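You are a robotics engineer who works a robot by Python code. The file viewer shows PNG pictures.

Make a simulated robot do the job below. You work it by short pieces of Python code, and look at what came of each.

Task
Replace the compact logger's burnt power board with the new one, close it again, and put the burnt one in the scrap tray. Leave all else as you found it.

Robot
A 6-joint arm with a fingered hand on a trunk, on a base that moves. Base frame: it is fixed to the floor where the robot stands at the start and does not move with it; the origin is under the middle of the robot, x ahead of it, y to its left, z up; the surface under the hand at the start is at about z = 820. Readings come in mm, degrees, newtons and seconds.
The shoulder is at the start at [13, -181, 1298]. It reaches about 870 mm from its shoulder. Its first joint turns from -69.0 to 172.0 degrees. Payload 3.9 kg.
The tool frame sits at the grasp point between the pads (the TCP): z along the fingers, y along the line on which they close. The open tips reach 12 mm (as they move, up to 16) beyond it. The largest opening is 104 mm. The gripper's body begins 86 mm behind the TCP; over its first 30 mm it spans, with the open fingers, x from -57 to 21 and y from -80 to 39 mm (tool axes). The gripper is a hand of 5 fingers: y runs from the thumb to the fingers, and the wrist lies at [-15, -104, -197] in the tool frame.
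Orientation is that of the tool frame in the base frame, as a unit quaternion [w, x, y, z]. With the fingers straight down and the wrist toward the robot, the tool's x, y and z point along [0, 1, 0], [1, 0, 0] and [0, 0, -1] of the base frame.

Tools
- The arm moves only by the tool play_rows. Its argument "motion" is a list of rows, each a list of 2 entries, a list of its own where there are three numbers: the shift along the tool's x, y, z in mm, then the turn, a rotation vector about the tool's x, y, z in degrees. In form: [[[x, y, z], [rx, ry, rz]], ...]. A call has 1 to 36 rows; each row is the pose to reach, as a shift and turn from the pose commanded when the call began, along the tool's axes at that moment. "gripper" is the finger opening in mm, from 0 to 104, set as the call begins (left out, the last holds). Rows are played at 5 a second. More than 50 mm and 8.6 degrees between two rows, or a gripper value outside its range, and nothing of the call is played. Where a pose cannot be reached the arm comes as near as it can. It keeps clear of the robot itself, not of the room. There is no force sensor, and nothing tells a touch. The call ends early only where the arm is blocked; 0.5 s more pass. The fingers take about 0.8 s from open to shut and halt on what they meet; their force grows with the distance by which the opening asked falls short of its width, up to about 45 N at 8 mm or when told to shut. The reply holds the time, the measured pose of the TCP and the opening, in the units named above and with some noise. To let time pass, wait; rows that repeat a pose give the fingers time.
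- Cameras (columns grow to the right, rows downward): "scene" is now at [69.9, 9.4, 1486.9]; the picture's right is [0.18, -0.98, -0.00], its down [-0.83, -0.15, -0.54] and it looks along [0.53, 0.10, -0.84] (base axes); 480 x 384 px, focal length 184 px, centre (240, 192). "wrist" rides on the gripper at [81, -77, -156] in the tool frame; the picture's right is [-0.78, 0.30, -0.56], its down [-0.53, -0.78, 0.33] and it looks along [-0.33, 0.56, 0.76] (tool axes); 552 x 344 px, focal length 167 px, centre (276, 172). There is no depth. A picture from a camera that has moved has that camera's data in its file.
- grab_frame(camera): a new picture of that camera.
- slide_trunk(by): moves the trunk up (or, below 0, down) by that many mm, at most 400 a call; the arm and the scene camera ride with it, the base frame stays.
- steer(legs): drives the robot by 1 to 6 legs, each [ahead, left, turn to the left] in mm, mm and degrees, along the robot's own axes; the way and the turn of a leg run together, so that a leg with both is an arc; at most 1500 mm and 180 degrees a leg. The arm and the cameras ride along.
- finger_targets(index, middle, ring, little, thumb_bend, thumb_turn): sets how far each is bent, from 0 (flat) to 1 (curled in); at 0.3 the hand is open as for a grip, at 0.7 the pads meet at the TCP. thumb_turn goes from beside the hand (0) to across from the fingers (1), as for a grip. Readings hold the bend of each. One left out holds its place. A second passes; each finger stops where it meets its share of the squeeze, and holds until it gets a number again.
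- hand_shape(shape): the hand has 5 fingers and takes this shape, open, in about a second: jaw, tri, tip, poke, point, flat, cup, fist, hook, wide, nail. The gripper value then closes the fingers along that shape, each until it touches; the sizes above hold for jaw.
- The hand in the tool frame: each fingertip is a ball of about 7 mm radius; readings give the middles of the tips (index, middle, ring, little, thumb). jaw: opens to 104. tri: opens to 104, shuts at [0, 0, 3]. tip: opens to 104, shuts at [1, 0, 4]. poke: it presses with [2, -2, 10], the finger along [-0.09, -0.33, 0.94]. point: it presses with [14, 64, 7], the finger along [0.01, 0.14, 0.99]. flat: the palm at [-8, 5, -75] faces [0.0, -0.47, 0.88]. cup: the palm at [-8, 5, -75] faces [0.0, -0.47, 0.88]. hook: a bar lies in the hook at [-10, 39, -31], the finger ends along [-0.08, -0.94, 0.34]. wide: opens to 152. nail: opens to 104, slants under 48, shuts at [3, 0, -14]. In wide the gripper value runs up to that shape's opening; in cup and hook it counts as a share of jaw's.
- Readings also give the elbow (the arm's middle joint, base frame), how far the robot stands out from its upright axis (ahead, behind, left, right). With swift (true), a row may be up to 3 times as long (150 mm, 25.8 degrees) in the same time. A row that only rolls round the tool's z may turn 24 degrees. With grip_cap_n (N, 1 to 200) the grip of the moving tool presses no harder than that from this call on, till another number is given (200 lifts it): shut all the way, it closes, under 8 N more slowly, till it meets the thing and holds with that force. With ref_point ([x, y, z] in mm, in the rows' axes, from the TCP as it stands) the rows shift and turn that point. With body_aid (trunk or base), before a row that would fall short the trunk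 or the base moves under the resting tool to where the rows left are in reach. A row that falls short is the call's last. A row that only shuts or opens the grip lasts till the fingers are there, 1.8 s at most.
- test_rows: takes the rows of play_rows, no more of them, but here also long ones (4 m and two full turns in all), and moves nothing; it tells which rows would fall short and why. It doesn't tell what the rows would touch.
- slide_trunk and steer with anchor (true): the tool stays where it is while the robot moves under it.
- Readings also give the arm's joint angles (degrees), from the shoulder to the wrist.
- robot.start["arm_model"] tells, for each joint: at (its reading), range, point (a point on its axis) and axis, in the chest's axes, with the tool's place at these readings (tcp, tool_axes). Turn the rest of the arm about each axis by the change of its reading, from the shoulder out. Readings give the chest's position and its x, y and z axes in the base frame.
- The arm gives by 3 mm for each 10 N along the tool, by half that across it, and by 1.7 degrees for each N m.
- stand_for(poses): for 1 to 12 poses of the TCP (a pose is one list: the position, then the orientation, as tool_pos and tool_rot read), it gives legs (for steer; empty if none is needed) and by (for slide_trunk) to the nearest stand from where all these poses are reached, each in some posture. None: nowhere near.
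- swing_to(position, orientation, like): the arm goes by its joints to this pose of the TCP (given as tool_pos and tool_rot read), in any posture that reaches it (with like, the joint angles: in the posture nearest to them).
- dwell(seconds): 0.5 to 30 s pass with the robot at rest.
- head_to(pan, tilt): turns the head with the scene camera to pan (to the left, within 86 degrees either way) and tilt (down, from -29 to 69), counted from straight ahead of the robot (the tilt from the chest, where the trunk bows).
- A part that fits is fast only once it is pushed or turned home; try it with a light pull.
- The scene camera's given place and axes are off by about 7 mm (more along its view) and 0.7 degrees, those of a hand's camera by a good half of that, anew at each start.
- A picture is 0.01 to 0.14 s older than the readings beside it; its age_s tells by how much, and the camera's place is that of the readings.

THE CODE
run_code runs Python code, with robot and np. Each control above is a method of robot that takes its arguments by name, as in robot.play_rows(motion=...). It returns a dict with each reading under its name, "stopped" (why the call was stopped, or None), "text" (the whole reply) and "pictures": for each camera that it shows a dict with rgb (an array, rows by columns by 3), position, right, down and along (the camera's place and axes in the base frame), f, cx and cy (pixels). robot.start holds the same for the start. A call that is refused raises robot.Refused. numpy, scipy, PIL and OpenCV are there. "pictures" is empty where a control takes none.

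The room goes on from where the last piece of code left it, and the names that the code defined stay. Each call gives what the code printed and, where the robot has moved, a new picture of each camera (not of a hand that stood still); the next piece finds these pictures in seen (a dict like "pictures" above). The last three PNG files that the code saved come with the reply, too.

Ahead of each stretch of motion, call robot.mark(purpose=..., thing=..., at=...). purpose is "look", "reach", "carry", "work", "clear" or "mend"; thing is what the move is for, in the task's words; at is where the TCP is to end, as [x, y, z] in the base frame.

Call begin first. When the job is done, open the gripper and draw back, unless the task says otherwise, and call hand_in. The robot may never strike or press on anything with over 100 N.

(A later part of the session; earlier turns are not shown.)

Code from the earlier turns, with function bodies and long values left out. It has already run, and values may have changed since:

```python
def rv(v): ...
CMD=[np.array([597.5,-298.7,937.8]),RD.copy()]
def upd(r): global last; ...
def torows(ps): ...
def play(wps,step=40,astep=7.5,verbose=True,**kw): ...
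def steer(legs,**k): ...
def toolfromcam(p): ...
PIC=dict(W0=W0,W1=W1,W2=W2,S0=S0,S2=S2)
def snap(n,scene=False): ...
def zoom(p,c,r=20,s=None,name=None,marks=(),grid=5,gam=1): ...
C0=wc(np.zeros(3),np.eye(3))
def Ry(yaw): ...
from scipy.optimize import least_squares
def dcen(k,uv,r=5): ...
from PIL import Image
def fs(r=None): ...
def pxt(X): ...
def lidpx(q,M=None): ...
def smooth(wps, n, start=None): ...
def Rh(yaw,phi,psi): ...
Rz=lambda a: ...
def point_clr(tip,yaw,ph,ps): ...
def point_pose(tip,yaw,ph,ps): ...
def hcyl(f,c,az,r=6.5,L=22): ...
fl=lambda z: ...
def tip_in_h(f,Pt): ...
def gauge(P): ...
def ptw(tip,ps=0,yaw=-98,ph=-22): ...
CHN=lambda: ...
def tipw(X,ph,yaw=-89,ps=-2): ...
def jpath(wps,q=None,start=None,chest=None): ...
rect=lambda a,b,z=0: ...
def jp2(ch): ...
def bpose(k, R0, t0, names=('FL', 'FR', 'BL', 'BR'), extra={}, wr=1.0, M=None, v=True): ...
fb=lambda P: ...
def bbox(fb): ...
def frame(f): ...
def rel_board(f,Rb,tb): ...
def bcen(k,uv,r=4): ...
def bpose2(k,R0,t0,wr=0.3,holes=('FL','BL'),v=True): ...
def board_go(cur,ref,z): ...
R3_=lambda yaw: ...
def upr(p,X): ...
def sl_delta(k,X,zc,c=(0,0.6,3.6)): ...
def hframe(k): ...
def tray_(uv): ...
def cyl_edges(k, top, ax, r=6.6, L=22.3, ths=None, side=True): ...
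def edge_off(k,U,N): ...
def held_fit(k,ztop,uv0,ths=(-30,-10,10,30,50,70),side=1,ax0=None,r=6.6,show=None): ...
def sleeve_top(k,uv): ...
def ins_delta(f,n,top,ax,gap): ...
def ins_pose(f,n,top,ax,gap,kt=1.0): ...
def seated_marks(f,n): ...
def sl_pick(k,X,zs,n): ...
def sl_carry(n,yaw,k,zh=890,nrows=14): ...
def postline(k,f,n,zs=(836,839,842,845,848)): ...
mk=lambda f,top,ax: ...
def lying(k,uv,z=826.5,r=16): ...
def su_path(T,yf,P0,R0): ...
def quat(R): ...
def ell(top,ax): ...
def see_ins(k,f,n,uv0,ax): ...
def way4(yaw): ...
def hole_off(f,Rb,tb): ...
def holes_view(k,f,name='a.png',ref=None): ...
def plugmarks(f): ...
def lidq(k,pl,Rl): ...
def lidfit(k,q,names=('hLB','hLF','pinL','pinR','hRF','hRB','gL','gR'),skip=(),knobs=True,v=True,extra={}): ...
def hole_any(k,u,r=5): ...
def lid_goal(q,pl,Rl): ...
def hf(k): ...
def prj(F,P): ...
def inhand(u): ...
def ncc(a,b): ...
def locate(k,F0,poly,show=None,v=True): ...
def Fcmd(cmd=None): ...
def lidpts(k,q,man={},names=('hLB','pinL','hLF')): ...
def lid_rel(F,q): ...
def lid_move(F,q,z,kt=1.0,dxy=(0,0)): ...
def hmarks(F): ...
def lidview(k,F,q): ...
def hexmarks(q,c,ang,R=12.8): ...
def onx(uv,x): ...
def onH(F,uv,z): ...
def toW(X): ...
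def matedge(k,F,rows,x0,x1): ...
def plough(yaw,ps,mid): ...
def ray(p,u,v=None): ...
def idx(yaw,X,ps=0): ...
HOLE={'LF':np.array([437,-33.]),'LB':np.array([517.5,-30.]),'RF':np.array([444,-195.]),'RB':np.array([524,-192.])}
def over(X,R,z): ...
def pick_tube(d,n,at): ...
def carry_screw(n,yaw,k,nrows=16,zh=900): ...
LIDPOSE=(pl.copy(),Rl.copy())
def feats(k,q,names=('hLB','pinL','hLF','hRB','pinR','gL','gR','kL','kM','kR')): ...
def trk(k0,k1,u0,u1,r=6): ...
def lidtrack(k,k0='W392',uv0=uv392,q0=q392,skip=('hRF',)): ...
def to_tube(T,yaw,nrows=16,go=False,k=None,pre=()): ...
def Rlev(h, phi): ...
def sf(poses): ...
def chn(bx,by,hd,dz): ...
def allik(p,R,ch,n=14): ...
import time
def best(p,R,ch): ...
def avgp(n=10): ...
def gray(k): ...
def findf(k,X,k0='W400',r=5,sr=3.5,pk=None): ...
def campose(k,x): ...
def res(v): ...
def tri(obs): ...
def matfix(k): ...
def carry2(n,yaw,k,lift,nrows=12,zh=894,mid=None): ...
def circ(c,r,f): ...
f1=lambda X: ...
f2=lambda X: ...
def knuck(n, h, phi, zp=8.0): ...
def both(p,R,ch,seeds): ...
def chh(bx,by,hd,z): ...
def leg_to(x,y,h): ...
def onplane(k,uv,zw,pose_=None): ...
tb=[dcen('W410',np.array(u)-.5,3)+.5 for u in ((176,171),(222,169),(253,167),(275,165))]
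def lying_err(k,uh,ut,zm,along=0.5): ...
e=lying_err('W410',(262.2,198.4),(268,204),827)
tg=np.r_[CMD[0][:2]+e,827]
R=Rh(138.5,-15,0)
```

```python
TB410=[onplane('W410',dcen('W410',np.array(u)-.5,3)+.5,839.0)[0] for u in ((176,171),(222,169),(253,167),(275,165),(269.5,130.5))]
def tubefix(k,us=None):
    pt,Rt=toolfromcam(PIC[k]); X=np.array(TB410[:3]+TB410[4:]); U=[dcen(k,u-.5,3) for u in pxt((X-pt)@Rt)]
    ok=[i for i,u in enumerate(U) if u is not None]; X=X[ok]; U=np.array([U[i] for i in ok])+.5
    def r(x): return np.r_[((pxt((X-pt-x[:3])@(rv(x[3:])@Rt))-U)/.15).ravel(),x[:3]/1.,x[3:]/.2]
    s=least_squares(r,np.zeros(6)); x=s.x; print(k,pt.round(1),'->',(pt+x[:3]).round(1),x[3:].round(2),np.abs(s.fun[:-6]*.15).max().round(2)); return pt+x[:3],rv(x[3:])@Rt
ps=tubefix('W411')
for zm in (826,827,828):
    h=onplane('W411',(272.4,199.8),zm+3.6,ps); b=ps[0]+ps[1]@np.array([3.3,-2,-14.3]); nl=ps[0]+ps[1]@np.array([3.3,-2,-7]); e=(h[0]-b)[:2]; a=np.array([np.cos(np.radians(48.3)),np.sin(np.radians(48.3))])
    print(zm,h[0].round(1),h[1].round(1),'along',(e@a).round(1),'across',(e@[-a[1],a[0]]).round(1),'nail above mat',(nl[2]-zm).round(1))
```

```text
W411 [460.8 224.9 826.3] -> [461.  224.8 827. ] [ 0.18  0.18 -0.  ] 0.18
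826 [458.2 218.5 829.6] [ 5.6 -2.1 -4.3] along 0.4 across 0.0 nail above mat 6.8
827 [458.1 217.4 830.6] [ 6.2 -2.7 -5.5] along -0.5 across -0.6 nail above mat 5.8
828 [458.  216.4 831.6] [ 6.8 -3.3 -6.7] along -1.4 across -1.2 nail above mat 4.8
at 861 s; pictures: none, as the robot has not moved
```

```python
R=CMD[1].copy(); tg=CMD[0]+[0.3,-0.3,-4.2]
play([(tg+[0,0,1.5],R),(tg,R)]); fs(); snap('412a'); tubefix('W412a')
play([(tg,R)]*2,gripper=0,grip_cap_n=5); fs(); snap('412b'); tubefix('W412b')
Image.fromarray(np.hstack([zoom(k,(275,200),(13,13),s=17,gam=0.7) for k in ('W411','W412a','W412b')])).save('a.png')
```

```text
t 861.8 stop None pos [462.8 226.6 822.8] err [2.4 2.2 0. ] rerr [ 0.3  0.5 -0. ] w 16.3 q [-1.3, 53.0, 0.0, 68.2, 92.4, -91.5, -138.1]
t 861.8 p [462.8, 226.6, 822.8] w 16.3 bend [0.73, 0.93, 0.95, 0.96, 0.5, 1.0] I [  3.5  15.3 -14.4] M [ -8.5  -4.3 -46.6] T [  2.7 -16.1 -14.9]
W412a [461.6 224.7 823.8] -> [461.6 224.7 824.2] [ 0.23  0.23 -0.09] 0.24
t 862.8 stop None pos [461.1 225.8 822.6] err [ 0.7  1.4 -0.2] rerr [0.3 0.3 0. ] w 6.0 q [-1.6, 53.1, 0.0, 68.5, 92.4, -91.2, -138.0]
t 862.8 p [461.1, 225.8, 822.6] w 6.0 bend [0.75, 0.93, 0.95, 0.96, 0.5, 1.0] I [  2.7   8.5 -13.9] M [ -8.5  -4.3 -46.6] T [  1.8 -13.8 -14.7]
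W412b [460.9 225.7 822. ] -> [460.6 225.6 824.2] [ 0.19  0.24 -0.11] 0.19
at 863 s; pictures: scene, wrist, a.png
```

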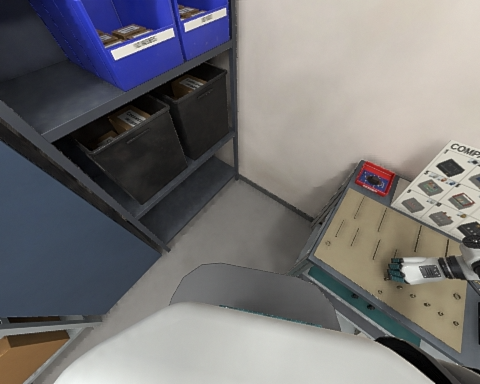

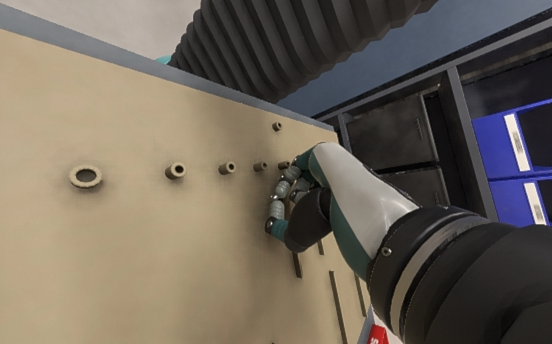

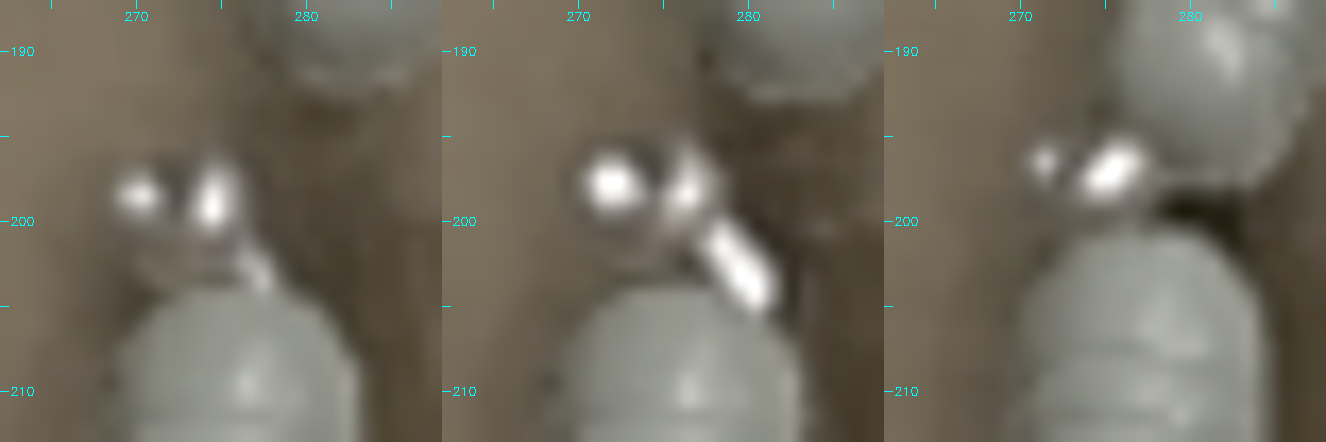

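```python
play([(tg+[0,0,0.9],R)]*3); fs(); snap('412c'); tubefix('W412c')
Image.fromarray(np.hstack([zoom(k,(277,201),(13,13),s=24,gam=0.7) for k in ('W412b','W412c')])).save('a.png')
print(pxt([[3.3,-2.7,-8],[-9,-2.7,-8],[-9,-2.7,-4]]).round(1))
```

```text
t 863.9 stop None pos [461.1 224.4 823.9] err [ 0.7 -0.   0.2] rerr [0.4 0.3 0. ] w 1.2 q [-1.8, 53.3, 0.0, 68.7, 92.6, -91.1, -137.9]
t 863.9 p [461.1, 224.4, 823.9] w 1.2 bend [0.76, 0.97, 0.99, 1.0, 1.0, 1.0] I [  4.5   5.  -13.8] M [ -7.6  -3.4 -53.7] T [  2.7  -9.8 -16.1]
W412c [461.7 225.1 823.7] -> [461.  224.6 824. ] [ 0.2   0.19 -0.1 ] 0.21
[[275.6 200.6]
 [283.9 205.7]
 [281.9 206.3]]
at 864 s; pictures: scene, wrist, a.png
```

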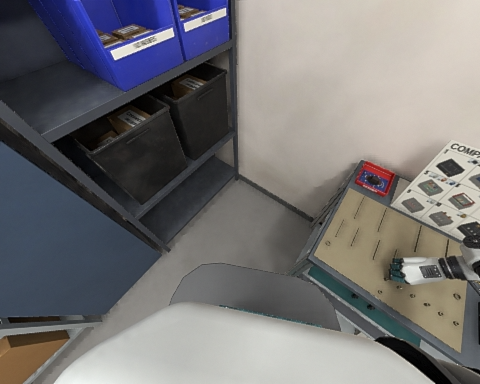

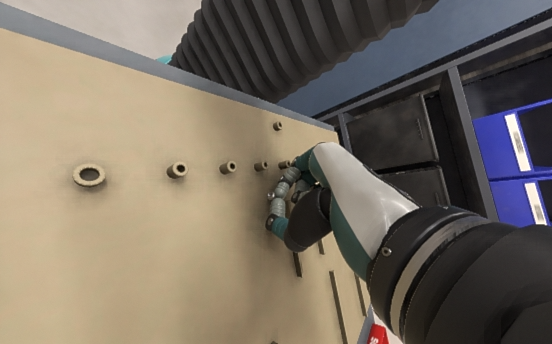

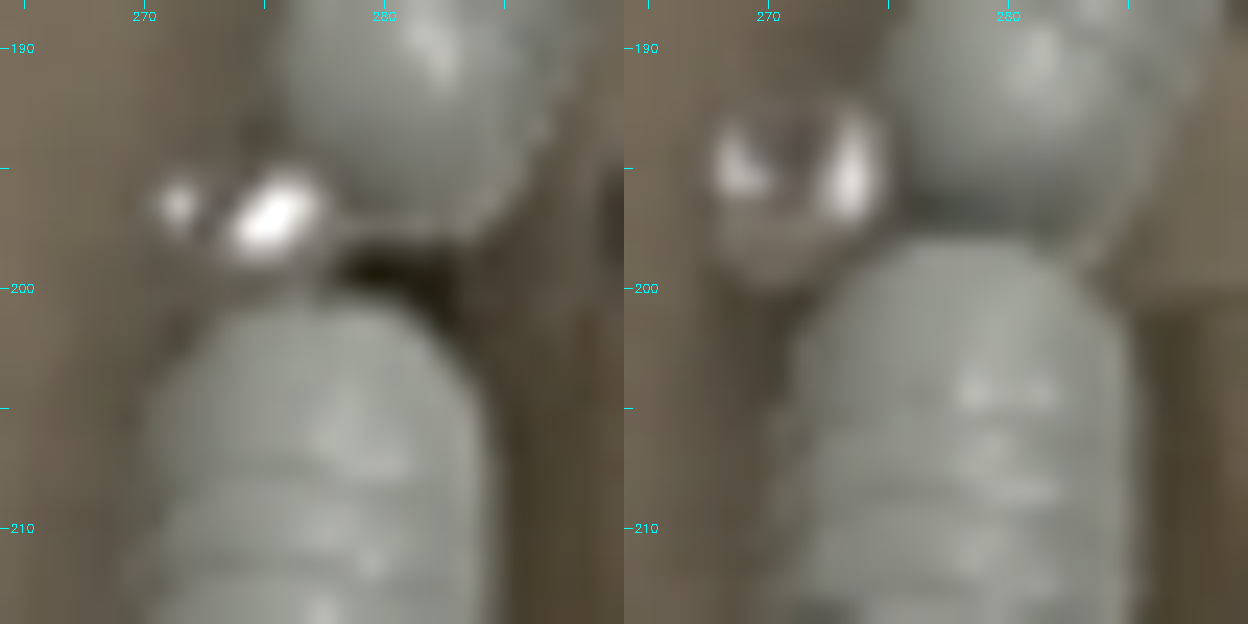

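```python
pl,Rl=LIDPOSE
def lidw(x,y,z=0): return np.r_[(pl+Rl@np.array([x,y,0.]))[:2],882+z]
NAIL=np.array([3.3,-2.7,-7.])
def chz(bx,by,hd,z):
    t=np.clip((1296-z)/92,0,1); R=rv([0,0.6+2.8*t,0]); Rb=Rz(hd); return (np.array([bx,by,0])+Rb@np.array([-26.5+17*t,-2,z]),Rb@R)
def poses(h):
    H=lidw(-51,73); a=np.array([np.cos(np.radians(h)),np.sin(np.radians(h)),0]); o={}
    R=Ry(h+90); o['setA']=(H+7*a-R@NAIL,R,[10,40,0,100,60,-70,-40])
    R=Rh(h-90,65,0); o['regrip']=(H+[0,0,4.7]-R@NAIL,R,[3,18,0,105,-42,-85,139])
    R=Ry(h-90); o['setB']=(H+7*a-R@NAIL,R,[20,10,0,80,-30,-100,110])
    R=Ry(-112); o['pickB-']=(np.array([590,-24,820])-R@NAIL,R,[40,10,0,50,-30,-100,110])
    R=Ry(68); o['pickB+']=(np.array([590,-24,820])-R@NAIL,R,[20,50,0,80,60,-70,-40])
    for n in ('LF','RB'):
        R=Rh(-60,-18,0); o[n]=(np.r_[HOLE[n],890]-R@NAIL,R,[20,30,0,90,0,-90,60])
    return o
t0=time.time()
for b in [(-15,300,0,1204),(-15,370,0,1204),(-15,434,0,1204),(-15,300,0,1296),(-15,370,0,1296),(-15,434,0,1296),(-80,370,0,1204)]:
    ch=chz(*b); print(b)
    for n,(p,R,s) in poses(-30).items(): print('   ',n,both(p,R,ch,(s,)))
print(time.time()-t0)
```

```text
(-15, 300, 0, 1204)
    setA (31, [14, 51, 107, 81, -84, -43], 64)
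    regrip (15, [-1, -8, 103, -74, -73, 147], 19)
    setB None
    pickB- (19, [61, -1, 23, -34, -96, 114], 13)
    pickB+ (25, [58, 20, 39, 48, -90, -81], 30)
    LF (6, [26, 0, 98, -43, -109, 35], 70)
    RB (22, [43, 19, 66, -23, -93, 39], 62)
(-15, 370, 0, 1204)
    setA (32, [16, 58, 95, 89, -83, -53], 64)
    regrip (24, [-1, 6, 104, -60, -76, 148], 19)
    setB None
    pickB- (2, [70, 6, 4, -33, -84, 114], 13)
    pickB+ None
    LF (7, [26, 12, 97, -30, -108, 38], 72)
    RB (30, [47, 26, 56, -18, -85, 37], 72)
(-15, 434, 0, 1204)
    setA (27, [22, 58, 81, 90, -88, -64], 64)
    regrip (19, [-2, 19, 102, -49, -77, 153], 18)
    setB None
    pickB- None
    pickB+ None
    LF (9, [25, 23, 94, -18, -106, 40], 72)
    RB (36, [55, 30, 38, -18, -74, 35], 72)
(-15, 300, 0, 1296)
    setA (31, [13, 38, 93, 69, -84, -56], 64)
    regrip (6, [-2, -5, 84, -77, -69, 166], 18)
    setB None
    pickB- None
    pickB+ None
    LF (19, [19, 0, 85, -40, -96, 47], 72)
    RB (38, [41, 16, 47, -27, -77, 48], 72)
(-15, 370, 0, 1296)
    setA (31, [17, 44, 81, 76, -84, -65], 64)
    regrip (6, [-2, 5, 84, -67, -68, 166], 18)
    setB (2, [27, 11, 72, -25, -113, 106], 64)
    pickB- None
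    pickB+ None
    LF (21, [20, 10, 84, -30, -94, 47], 72)
    RB (28, [49, 22, 30, -25, -66, 47], 72)
(-15, 434, 0, 1296)
    setA (27, [25, 46, 64, 77, -88, -77], 64)
    regrip (5, [-2, 14, 82, -58, -66, 167], 18)
    setB (7, [29, 19, 66, -19, -108, 105], 64)
    pickB- None
    pickB+ None
    LF (24, [20, 19, 80, -22, -91, 47], 72)
    RB None
(-80, 370, 0, 1204)
    setA (19, [35, 42, 78, 73, -96, -60], 64)
    regrip (23, [10, 5, 91, -62, -74, 149], 18)
    setB None
    pickB- None
    pickB+ None
    LF (13, [36, 10, 80, -32, -102, 39], 72)
    RB None
5.926841735839844
at 864 s; pictures: none, as the robot has not moved
```

```python
R=CMD[1].copy(); p0=CMD[0].copy()
robot.mark(purpose='mend',thing='screw',at=[560,405,935])
up=[(p0+[0,0,z],R,60) for z in (3,9,18)]
w=[(p0+[15,25,55],Rh(132,-12,0)),(np.array([530,340,920.]),Rh(110,-4,0)),(np.array([560,405,935.]),Ry(98))]
sm=up+smooth(w,13,start=(up[-1][0],R)); t=robot.test_rows(motion=torows([(a,b) for a,b,_ in sm]))['text'].split('\n')[0]; print(t, max(x[1][1] for x in jpath(w)))
if t.startswith('every'):
    play(sm,astep=8.4); fs(); snap('413',True)
    Image.fromarray(np.hstack([zoom(k,(277,201),(13,13),s=24,gam=0.7) for k in ('W412c','W413')])).save('a.png')
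```

```text
every row is in reach 60
t 867.7 stop None pos [560.8 405.6 935.1] err [0.8 0.6 0.1] rerr [0.2 0.  0.3] w 0.0 q [19.1, 39.4, 0.0, 84.7, 73.8, -92.6, -68.6]
t 867.7 p [560.8, 405.6, 935.1] w 0.0 bend [0.77, 1.0, 1.0, 1.0, 0.5, 1.0] I [  4.9   3.  -13.8] M [ -8.1  -2.4 -56.8] T [  3.   -8.2 -16.3]
at 868 s; pictures: scene, wrist, a.png
```

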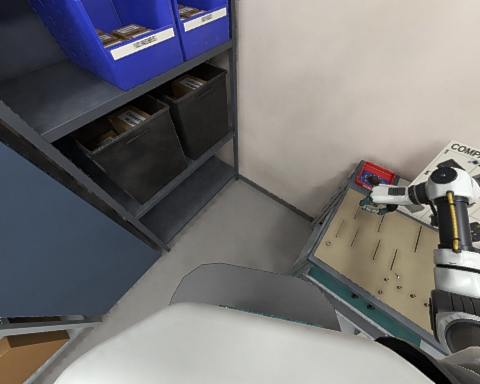

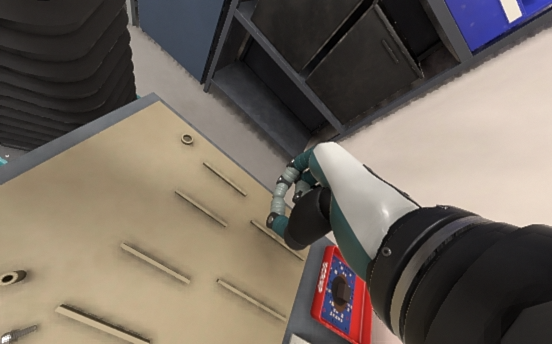

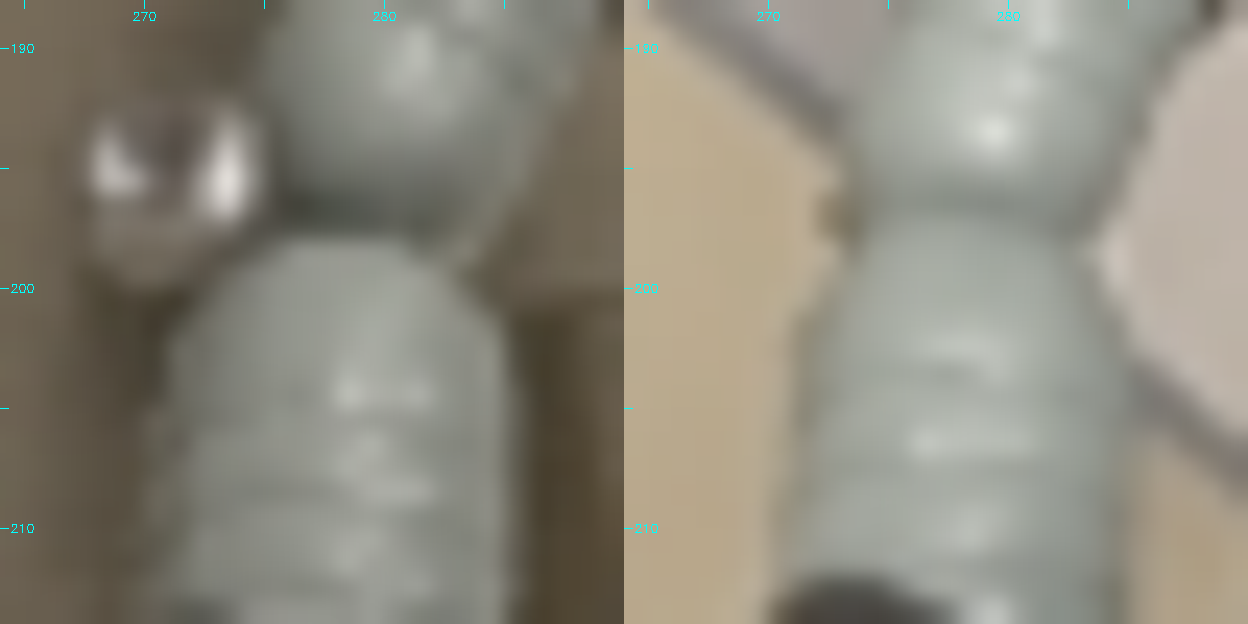

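```python
_=zoom('W413',(30,315),(30,29),name='a.png')
_=zoom('S413',(400,278),(30,24),name='b.png')
h=onplane('W413',(8,338),830.6); t=onplane('W413',(36,328),829); print(h[0],t[0],onplane('W413',(10,278),839)[0])
```

```text
a.png origin 0 286 scale 17
b.png origin 370 254 scale 20
[451.46 213.   830.6 ] [460.98 222.03 829.  ] [419.38 245.02 839.  ]
at 868 s; pictures: a.png, b.png
```

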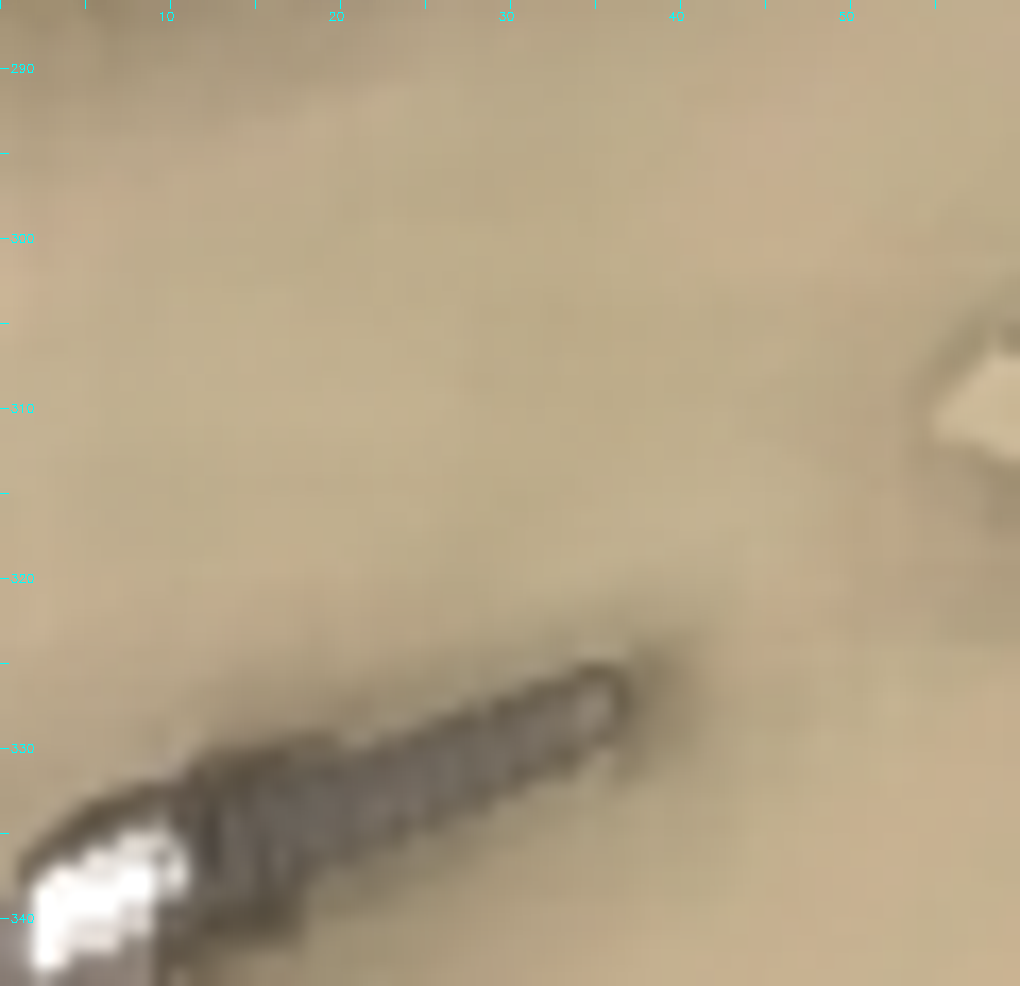

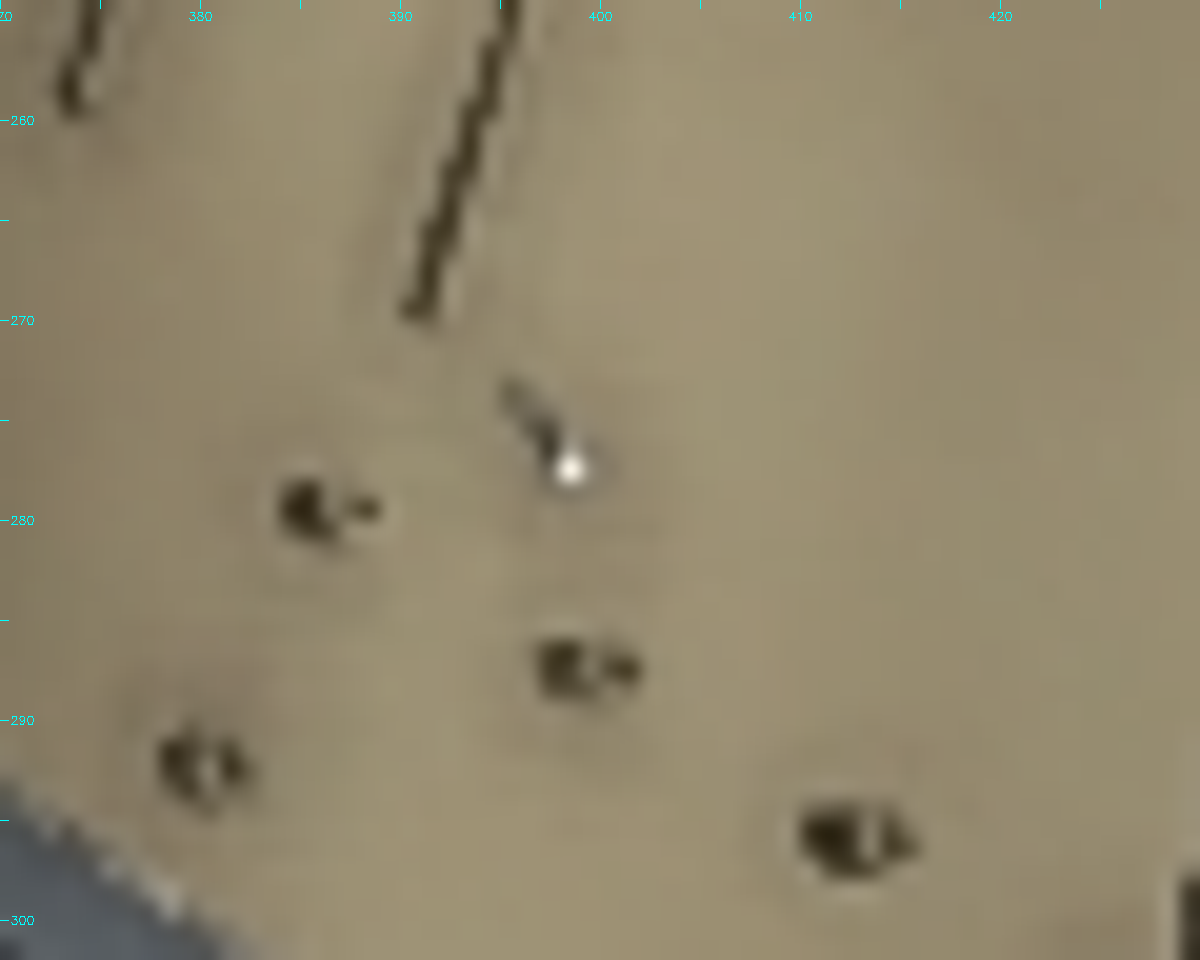

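```python
Rp=Ry(133.5); a=np.array([np.cos(np.radians(43.5)),np.sin(np.radians(43.5))]); hv=np.r_[np.array([451.8,213])+7*a,828+9]-Rp@np.array([3.3,-2.,-7]); print(hv)
w=[(np.array([515,320,905.]),Ry(118)),(hv+[5,9,26],Ry(132)),(hv+[0,0,6],Rp),(hv,Rp)]
o=jpath(w+[(hv-[0,0,10],Rp)]); print(o[-1],max(x[0] for x in o))
sm=smooth(w,13); t=robot.test_rows(motion=torows([(a_,b) for a_,b,_ in sm]+[(hv-[0,0,11],Rp)]))['text'].split('\n')[0]; print(t)
if t.startswith('every'):
    robot.mark(purpose='mend',thing='screw',at=(hv-[0,0,9]).round(1).tolist())
    play(sm,astep=8.4,gripper=16); fs(); snap('414')
    _=zoom('W414',(272,202),(18,15),name='a.png',gam=.8)
```

```text
[457.89 221.54 830.  ]
(np.float64(0.0), [7, 47, 63, 77, -101, -126], (67, 'bench', 13)) 0.0
every row is in reach
t 870.6 stop None pos [460.1 222.6 831.1] err [2.2 1.1 1.1] rerr [ 0.1  0.  -0.2] w 16.0 q [5.2, 48.9, 0.0, 67.6, 80.4, -100.8, -122.4]
t 870.6 p [460.1, 222.6, 831.1] w 16.0 bend [0.73, 0.93, 0.95, 0.96, 0.5, 1.0] I [  2.7  15.3 -11.9] M [ -8.2  -2.5 -48.1] T [  2.6 -15.3 -15.1]
a.png origin 254 187 scale 33
at 871 s; pictures: scene, wrist, a.png
```

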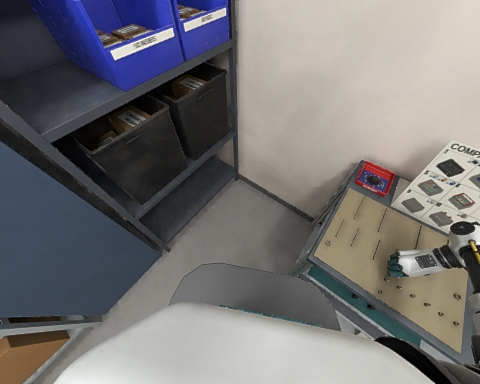

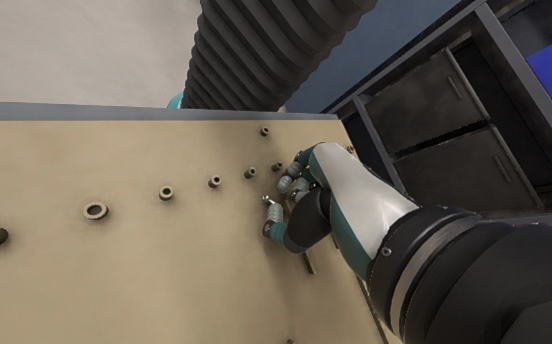

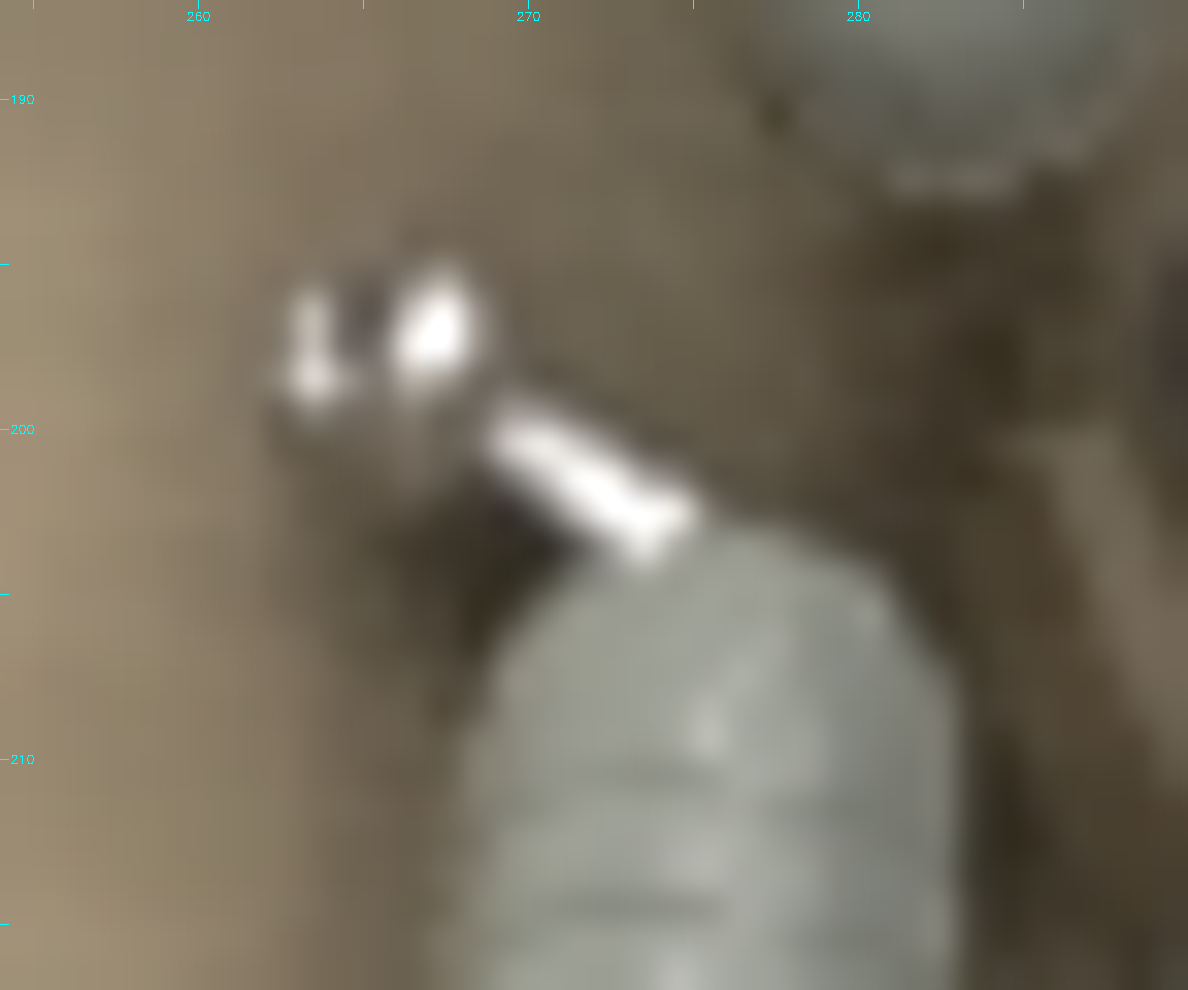

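```python
ps=tubefix('W414')
for zm in (827,828):
    h=onplane('W414',(265.6,198.4),zm+3.6,ps); t=onplane('W414',(273.6,203.6),zm+2,ps); print(zm,h[1].round(1),t[1].round(1),h[0].round(1),t[0].round(1))
print(CMD[0])
```

```text
W414 [459.  223.1 831.5] -> [458.8 223.2 831.7] [-0.17 -0.21  0.28] 0.29
827 [11.8 -2.3  1.1] [-1.  -2.   2.7] [451.9 213.3 830.6] [461.  222.4 829. ]
828 [12.2 -2.8  0.1] [-0.5 -2.5  1.7] [451.9 212.7 831.6] [460.9 221.7 830. ]
[457.89 221.54 830.  ]
at 871 s; pictures: none, as the robot has not moved
```

```python
R=CMD[1].copy(); tg=CMD[0]+R@np.array([2.2,0,0])+[0,0,-9.5]
robot.mark(purpose='mend',thing='screw',at=tg.round(1).tolist())
play([(tg+[0,0,4],R),(tg+[0,0,1],R),(tg,R)]); fs(); snap('415a'); tubefix('W415a')
play([(tg,R)]*4,gripper=0,grip_cap_n=5); fs(); snap('415b'); tubefix('W415b')
Image.fromarray(np.hstack([zoom(k,(275,200),(13,13),s=24,gam=0.7) for k in ('W415a','W415b')])).save('a.png')
```

```text
t 871.5 stop None pos [456.5 221.2 821.8] err [0.2 1.2 1.3] rerr [ 0.1  0.  -0.2] w 16.0 q [6.0, 47.7, 0.0, 65.4, 78.8, -100.6, -124.0]
t 871.5 p [456.5, 221.2, 821.8] w 16.0 bend [0.73, 0.93, 0.95, 0.96, 0.5, 1.0] I [  3.7  15.1 -13.7] M [ -8.2  -2.5 -48.1] T [  2.6 -15.3 -15.1]
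W415a [457.3 219.6 821.6] -> [457.7 221.4 822.9] [-0.19 -0.11  0.23] 0.22
t 873.6 stop None pos [456.6 221.1 821.9] err [0.3 1.1 1.4] rerr [ 0.   0.  -0.2] w 0.0 q [5.9, 47.7, 0.0, 65.5, 78.8, -100.6, -124.0]
t 873.6 p [456.6, 221.1, 821.9] w 0.0 bend [0.76, 0.99, 1.0, 1.0, 1.0, 1.0] I [  5.3   3.9 -14.7] M [ -8.   -3.4 -55.8] T [  2.3  -9.4 -16.4]
W415b [457.3 219.6 821.6] -> [457.8 221.2 822.8] [-0.19 -0.06  0.22] 0.27
at 874 s; pictures: scene, wrist, a.png
```

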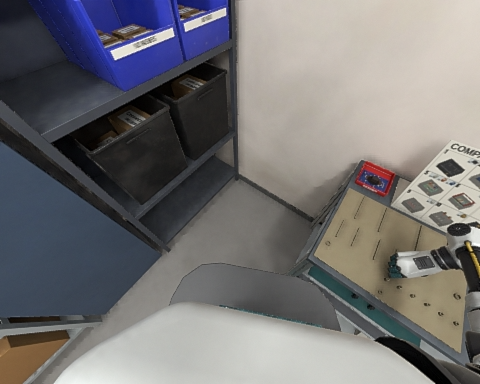

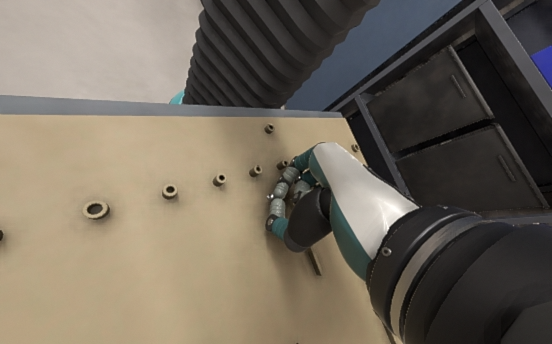

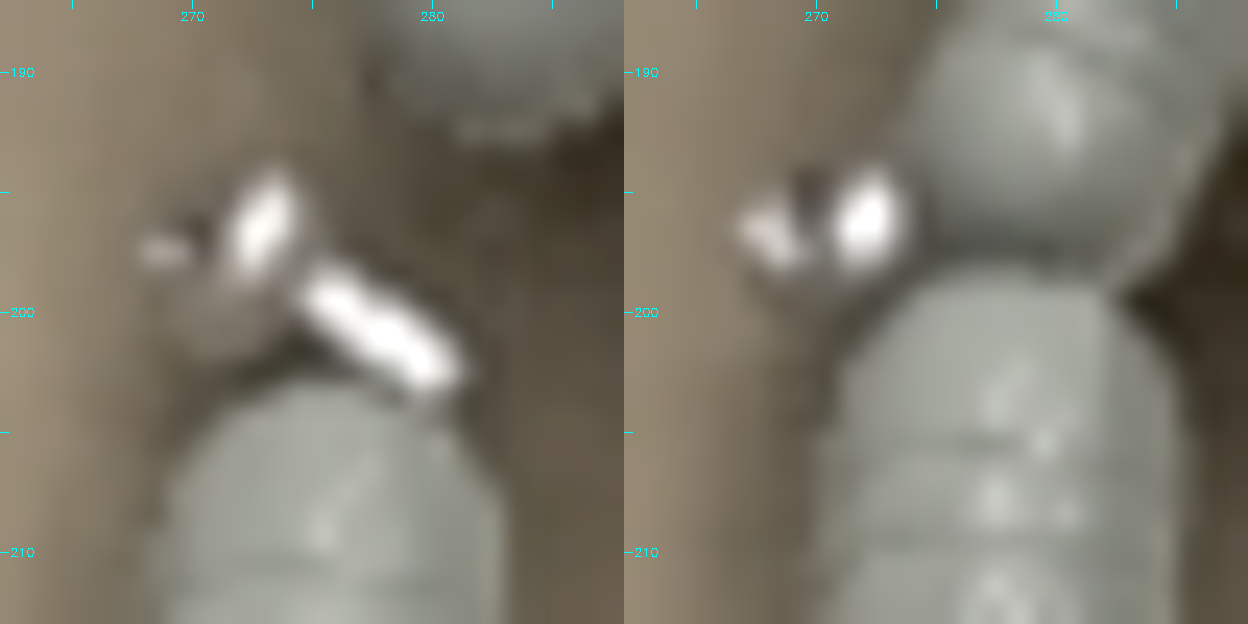

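```python
play([(tg+[0,0,3],R),(tg+[0,0,8],R)]); fs(); snap('416'); tubefix('W416')
Image.fromarray(np.hstack([zoom(k,(273,200),(13,13),s=24,gam=0.7) for k in ('W415b','W416')])).save('a.png')
```

```text
t 874.4 stop None pos [459.1 221.  828.8] err [2.8 1.  0.3] rerr [ 0.   0.  -0.2] w 0.0 q [5.2, 48.7, 0.0, 67.1, 80.1, -100.7, -122.9]
t 874.4 p [459.1, 221.0, 828.8] w 0.0 bend [0.76, 0.99, 1.0, 1.0, 0.5, 1.0] I [  5.3   3.9 -14.7] M [ -8.   -3.4 -55.8] T [  2.3  -9.4 -16.4]
W416 [459.  219.9 827.9] -> [458.7 220.8 829.5] [-0.16 -0.12  0.16] 0.17
at 874 s; pictures: scene, wrist, a.png
```

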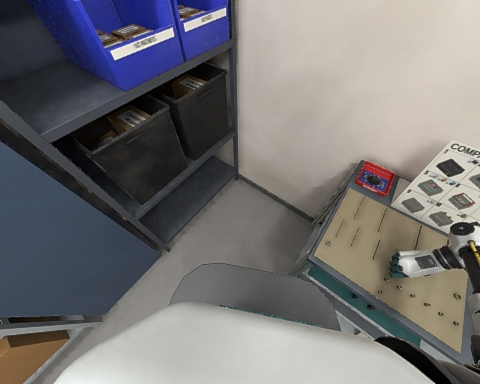

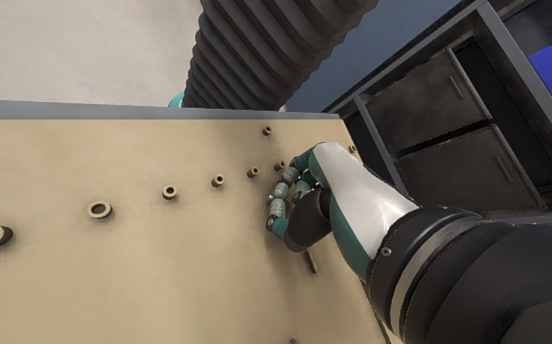

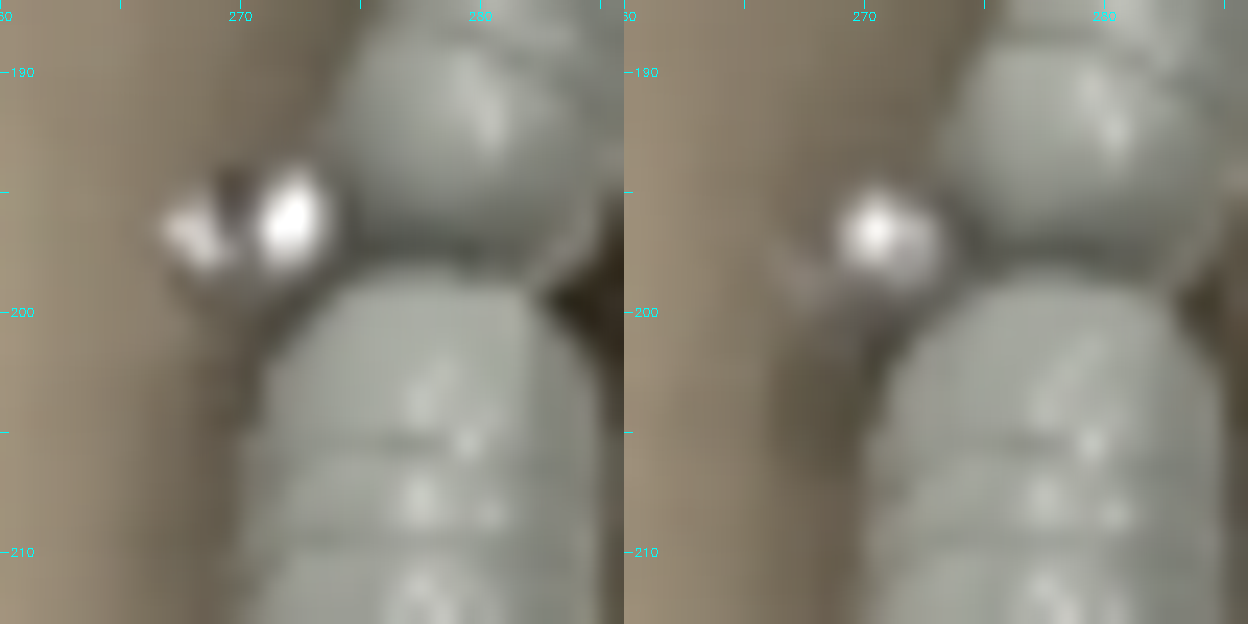

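```python
upd(robot.dwell(seconds=1.0)); fs(); snap('417',True)
Image.fromarray(np.hstack([zoom(k,(272,200),(11,13),s=20,gam=1.0) for k in ('W415b','W416','W417')])).save('a.png')
ps=tubefix('W417'); 
for X in ([451,212.3,831],[451,212.3,827.5]): print(pxt(ps[1].T@(np.array(X)-ps[0])).round(1))
```

```text
t 875.4 p [459.2, 221.3, 828.6] w 0.0 bend [0.76, 0.99, 1.0, 1.0, 0.5, 1.0] I [  5.3   3.9 -14.7] M [ -8.   -3.4 -55.8] T [  2.9 -10.6 -14.7]
W417 [459.1 220.2 827.8] -> [458.6 221.2 829.4] [-0.16 -0.12  0.2 ] 0.22
[[267.3 197.2]]
[[265.7 197.8]]
at 875 s; pictures: scene, wrist, a.png
```

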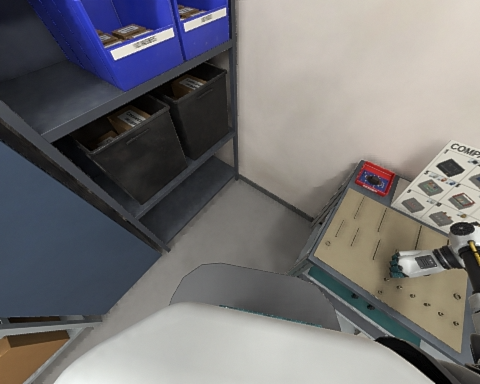

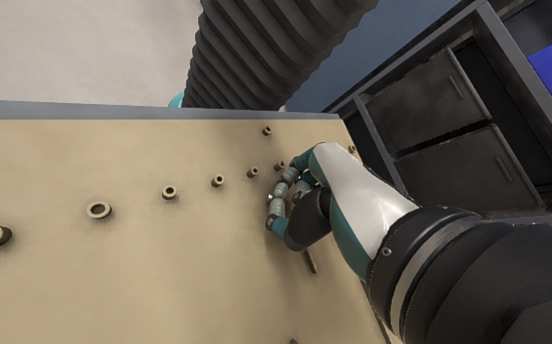

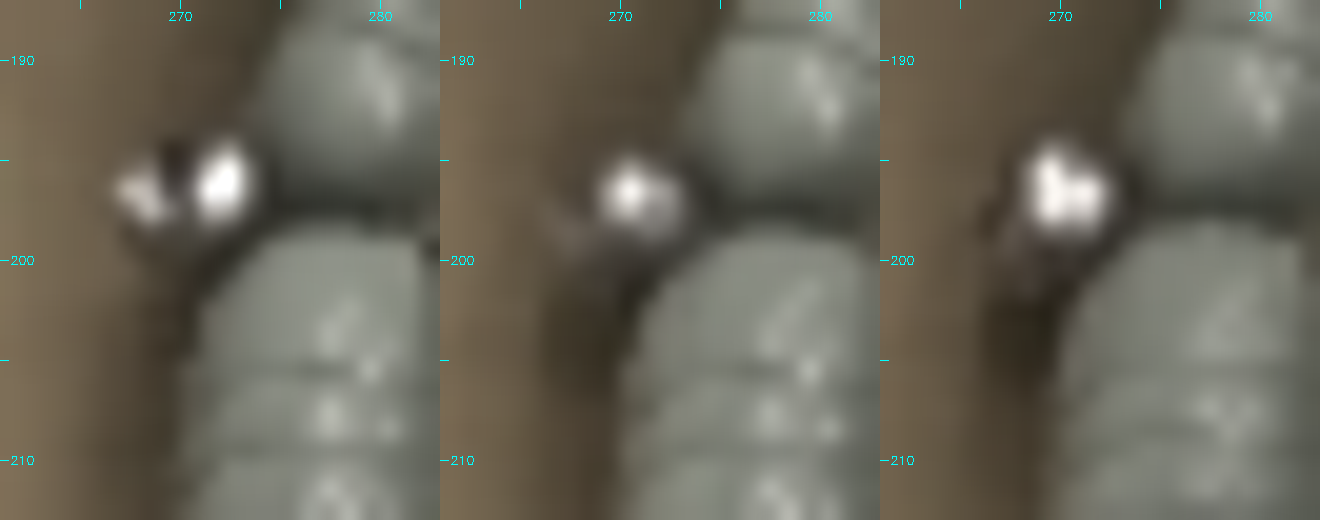

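```python
play([(tg+[0,0,12],R),(tg+[0,0,18],R)]); fs(); snap('418'); ps=tubefix('W418'); print(pxt(ps[1].T@(np.array([451,212.3,831])-ps[0])).round(1))
Image.fromarray(np.hstack([zoom(k,(270,200),(13,13),s=24,gam=0.8) for k in ('W417','W418')])).save('a.png')
```

```text
t 876.2 stop None pos [457.3 221.  838.9] err [1.  1.  0.4] rerr [ 0.   0.  -0.2] w 0.0 q [3.5, 50.5, 0.0, 69.9, 82.5, -100.4, -121.0]
t 876.2 p [457.3, 221.0, 838.9] w 0.0 bend [0.76, 0.99, 1.0, 1.0, 0.5, 1.0] I [  5.3   3.9 -14.7] M [ -8.   -3.4 -55.8] T [  2.9 -10.6 -14.7]
W418 [457.2 221.5 838.8] -> [457.1 221.2 839.8] [-0.23 -0.23  0.15] 0.31
[[263.2 200.1]]
at 876 s; pictures: scene, wrist, a.png
```

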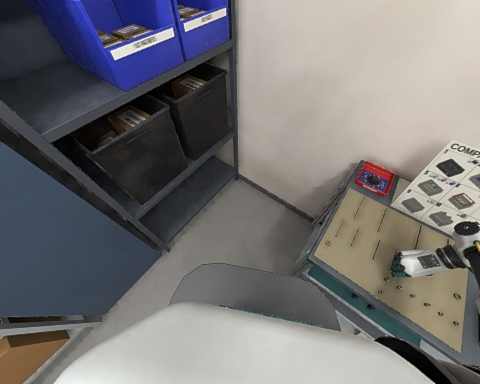

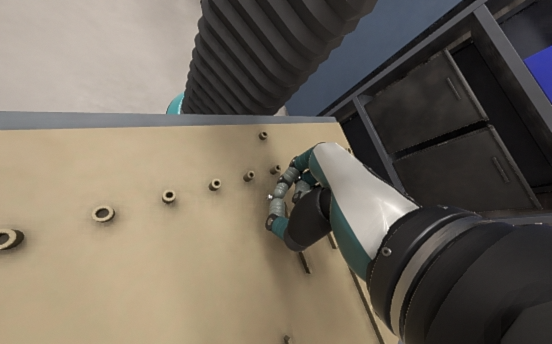

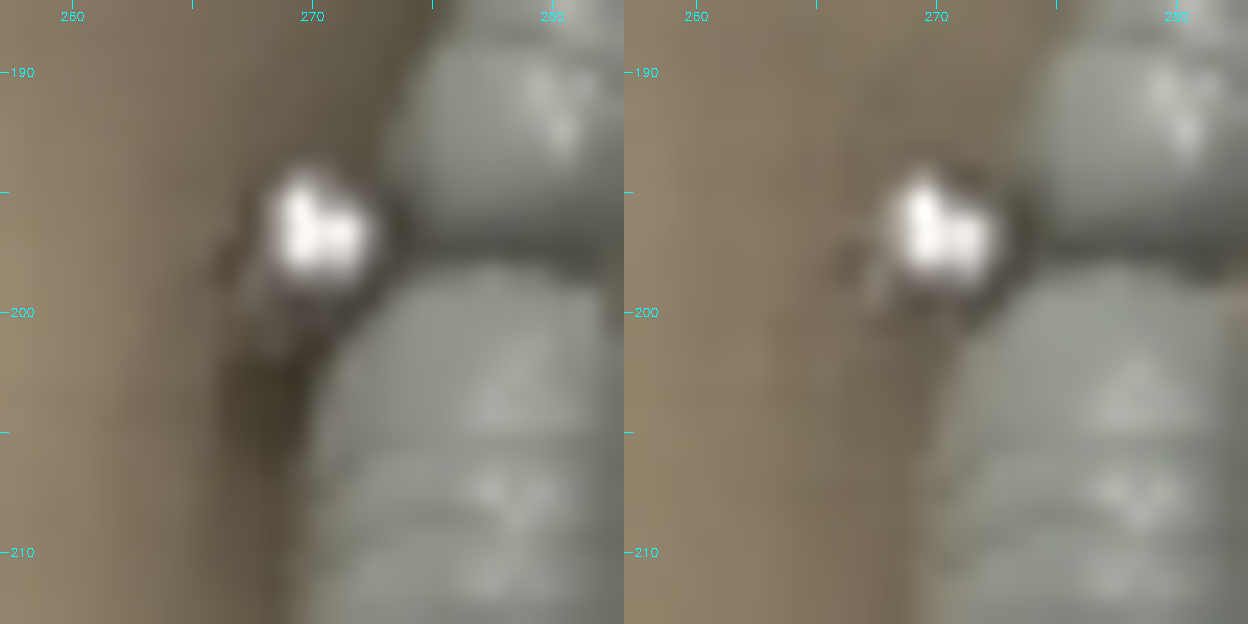

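```python
R=CMD[1].copy(); p0=CMD[0].copy()
robot.mark(purpose='mend',thing='screw',at=[562,375,935])
w=[(p0+[12,16,40],Ry(129)),(np.array([530,320,920.]),Ry(109)),(np.array([562,375,935.]),Ry(98))]
sm=smooth(w,11); t=robot.test_rows(motion=torows([(a,b) for a,b,_ in sm]))['text'].split('\n')[0]; print(t, max(x[1][1] for x in jpath(w)))
if t.startswith('every'):
    play(sm,astep=8.4); fs(); snap('419')
    Image.fromarray(np.hstack([zoom(k,(270,200),(13,13),s=24,gam=0.8) for k in ('W418','W419')])).save('a.png')
print(leg_to(-15,330,0))
```

```text
every row is in reach 55
t 878.9 stop None pos [562.7 375.6 934.5] err [ 0.7  0.6 -0.5] rerr [ 0.1 -0.3  0. ] w 0.0 q [17.7, 43.5, 0.0, 82.8, 77.7, -91.2, -71.4]
t 878.9 p [562.7, 375.6, 934.5] w 0.0 bend [0.76, 0.99, 1.0, 1.0, 0.5, 1.0] I [  5.3   3.9 -14.7] M [ -8.   -3.4 -55.8] T [  2.9 -10.6 -14.7]
[-51.27288191325474, -201.27826902154504, -27.7]
at 879 s; pictures: scene, wrist, a.png
```

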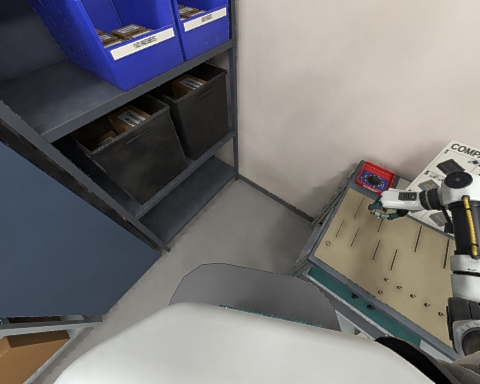

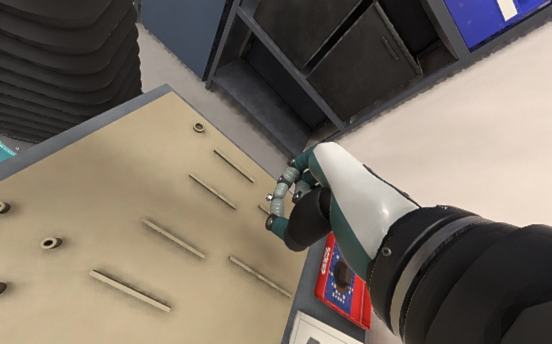

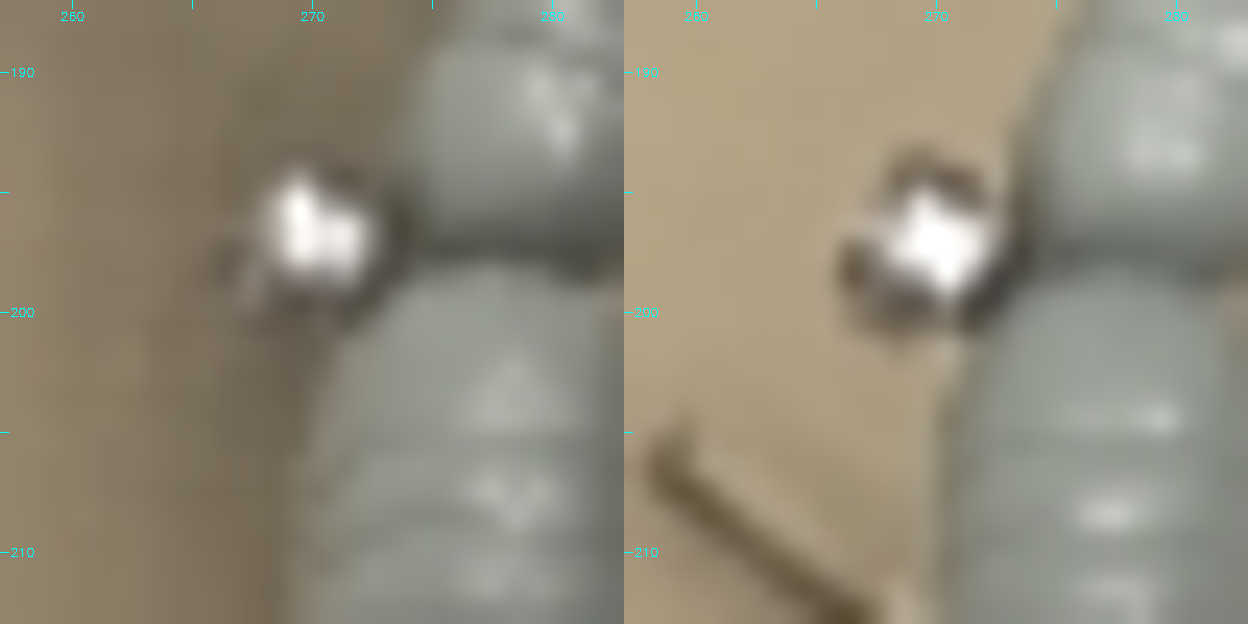

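```python
robot.mark(purpose='mend',thing='screw',at=[420,-81,935])
r=steer([leg_to(-15,330,0)]); fs(); snap('420',True); print(r['joint angles'])
qq=lidq('W420',*LIDPOSE); U=lidpx(qq)
_=zoom('W420',(276,172),(276,172),s=3,name='a.png',grid=20,marks=[U[n] for n in U])
```

```text
None [-11.0, 326.3, -0.3] [418.2, -83.5, 933.8] [0.0, 0.173, 0.985, 0.003] [500.0, 324.0, 288.0, 562.0] [-41.7, 319.3, 1345.8]
t 881.6 p [418.2, -83.5, 933.8] w 0.0 bend [0.76, 0.99, 1.0, 1.0, 0.5, 1.0] I [  4.6   4.4 -12.8] M [ -8.   -3.4 -55.8] T [  2.9 -10.6 -14.7]
[17.7, 43.6, 0.0, 82.6, 78.0, -91.3, -71.4]
a.png origin 0 0 scale 3
at 882 s; pictures: scene, wrist, a.png
```

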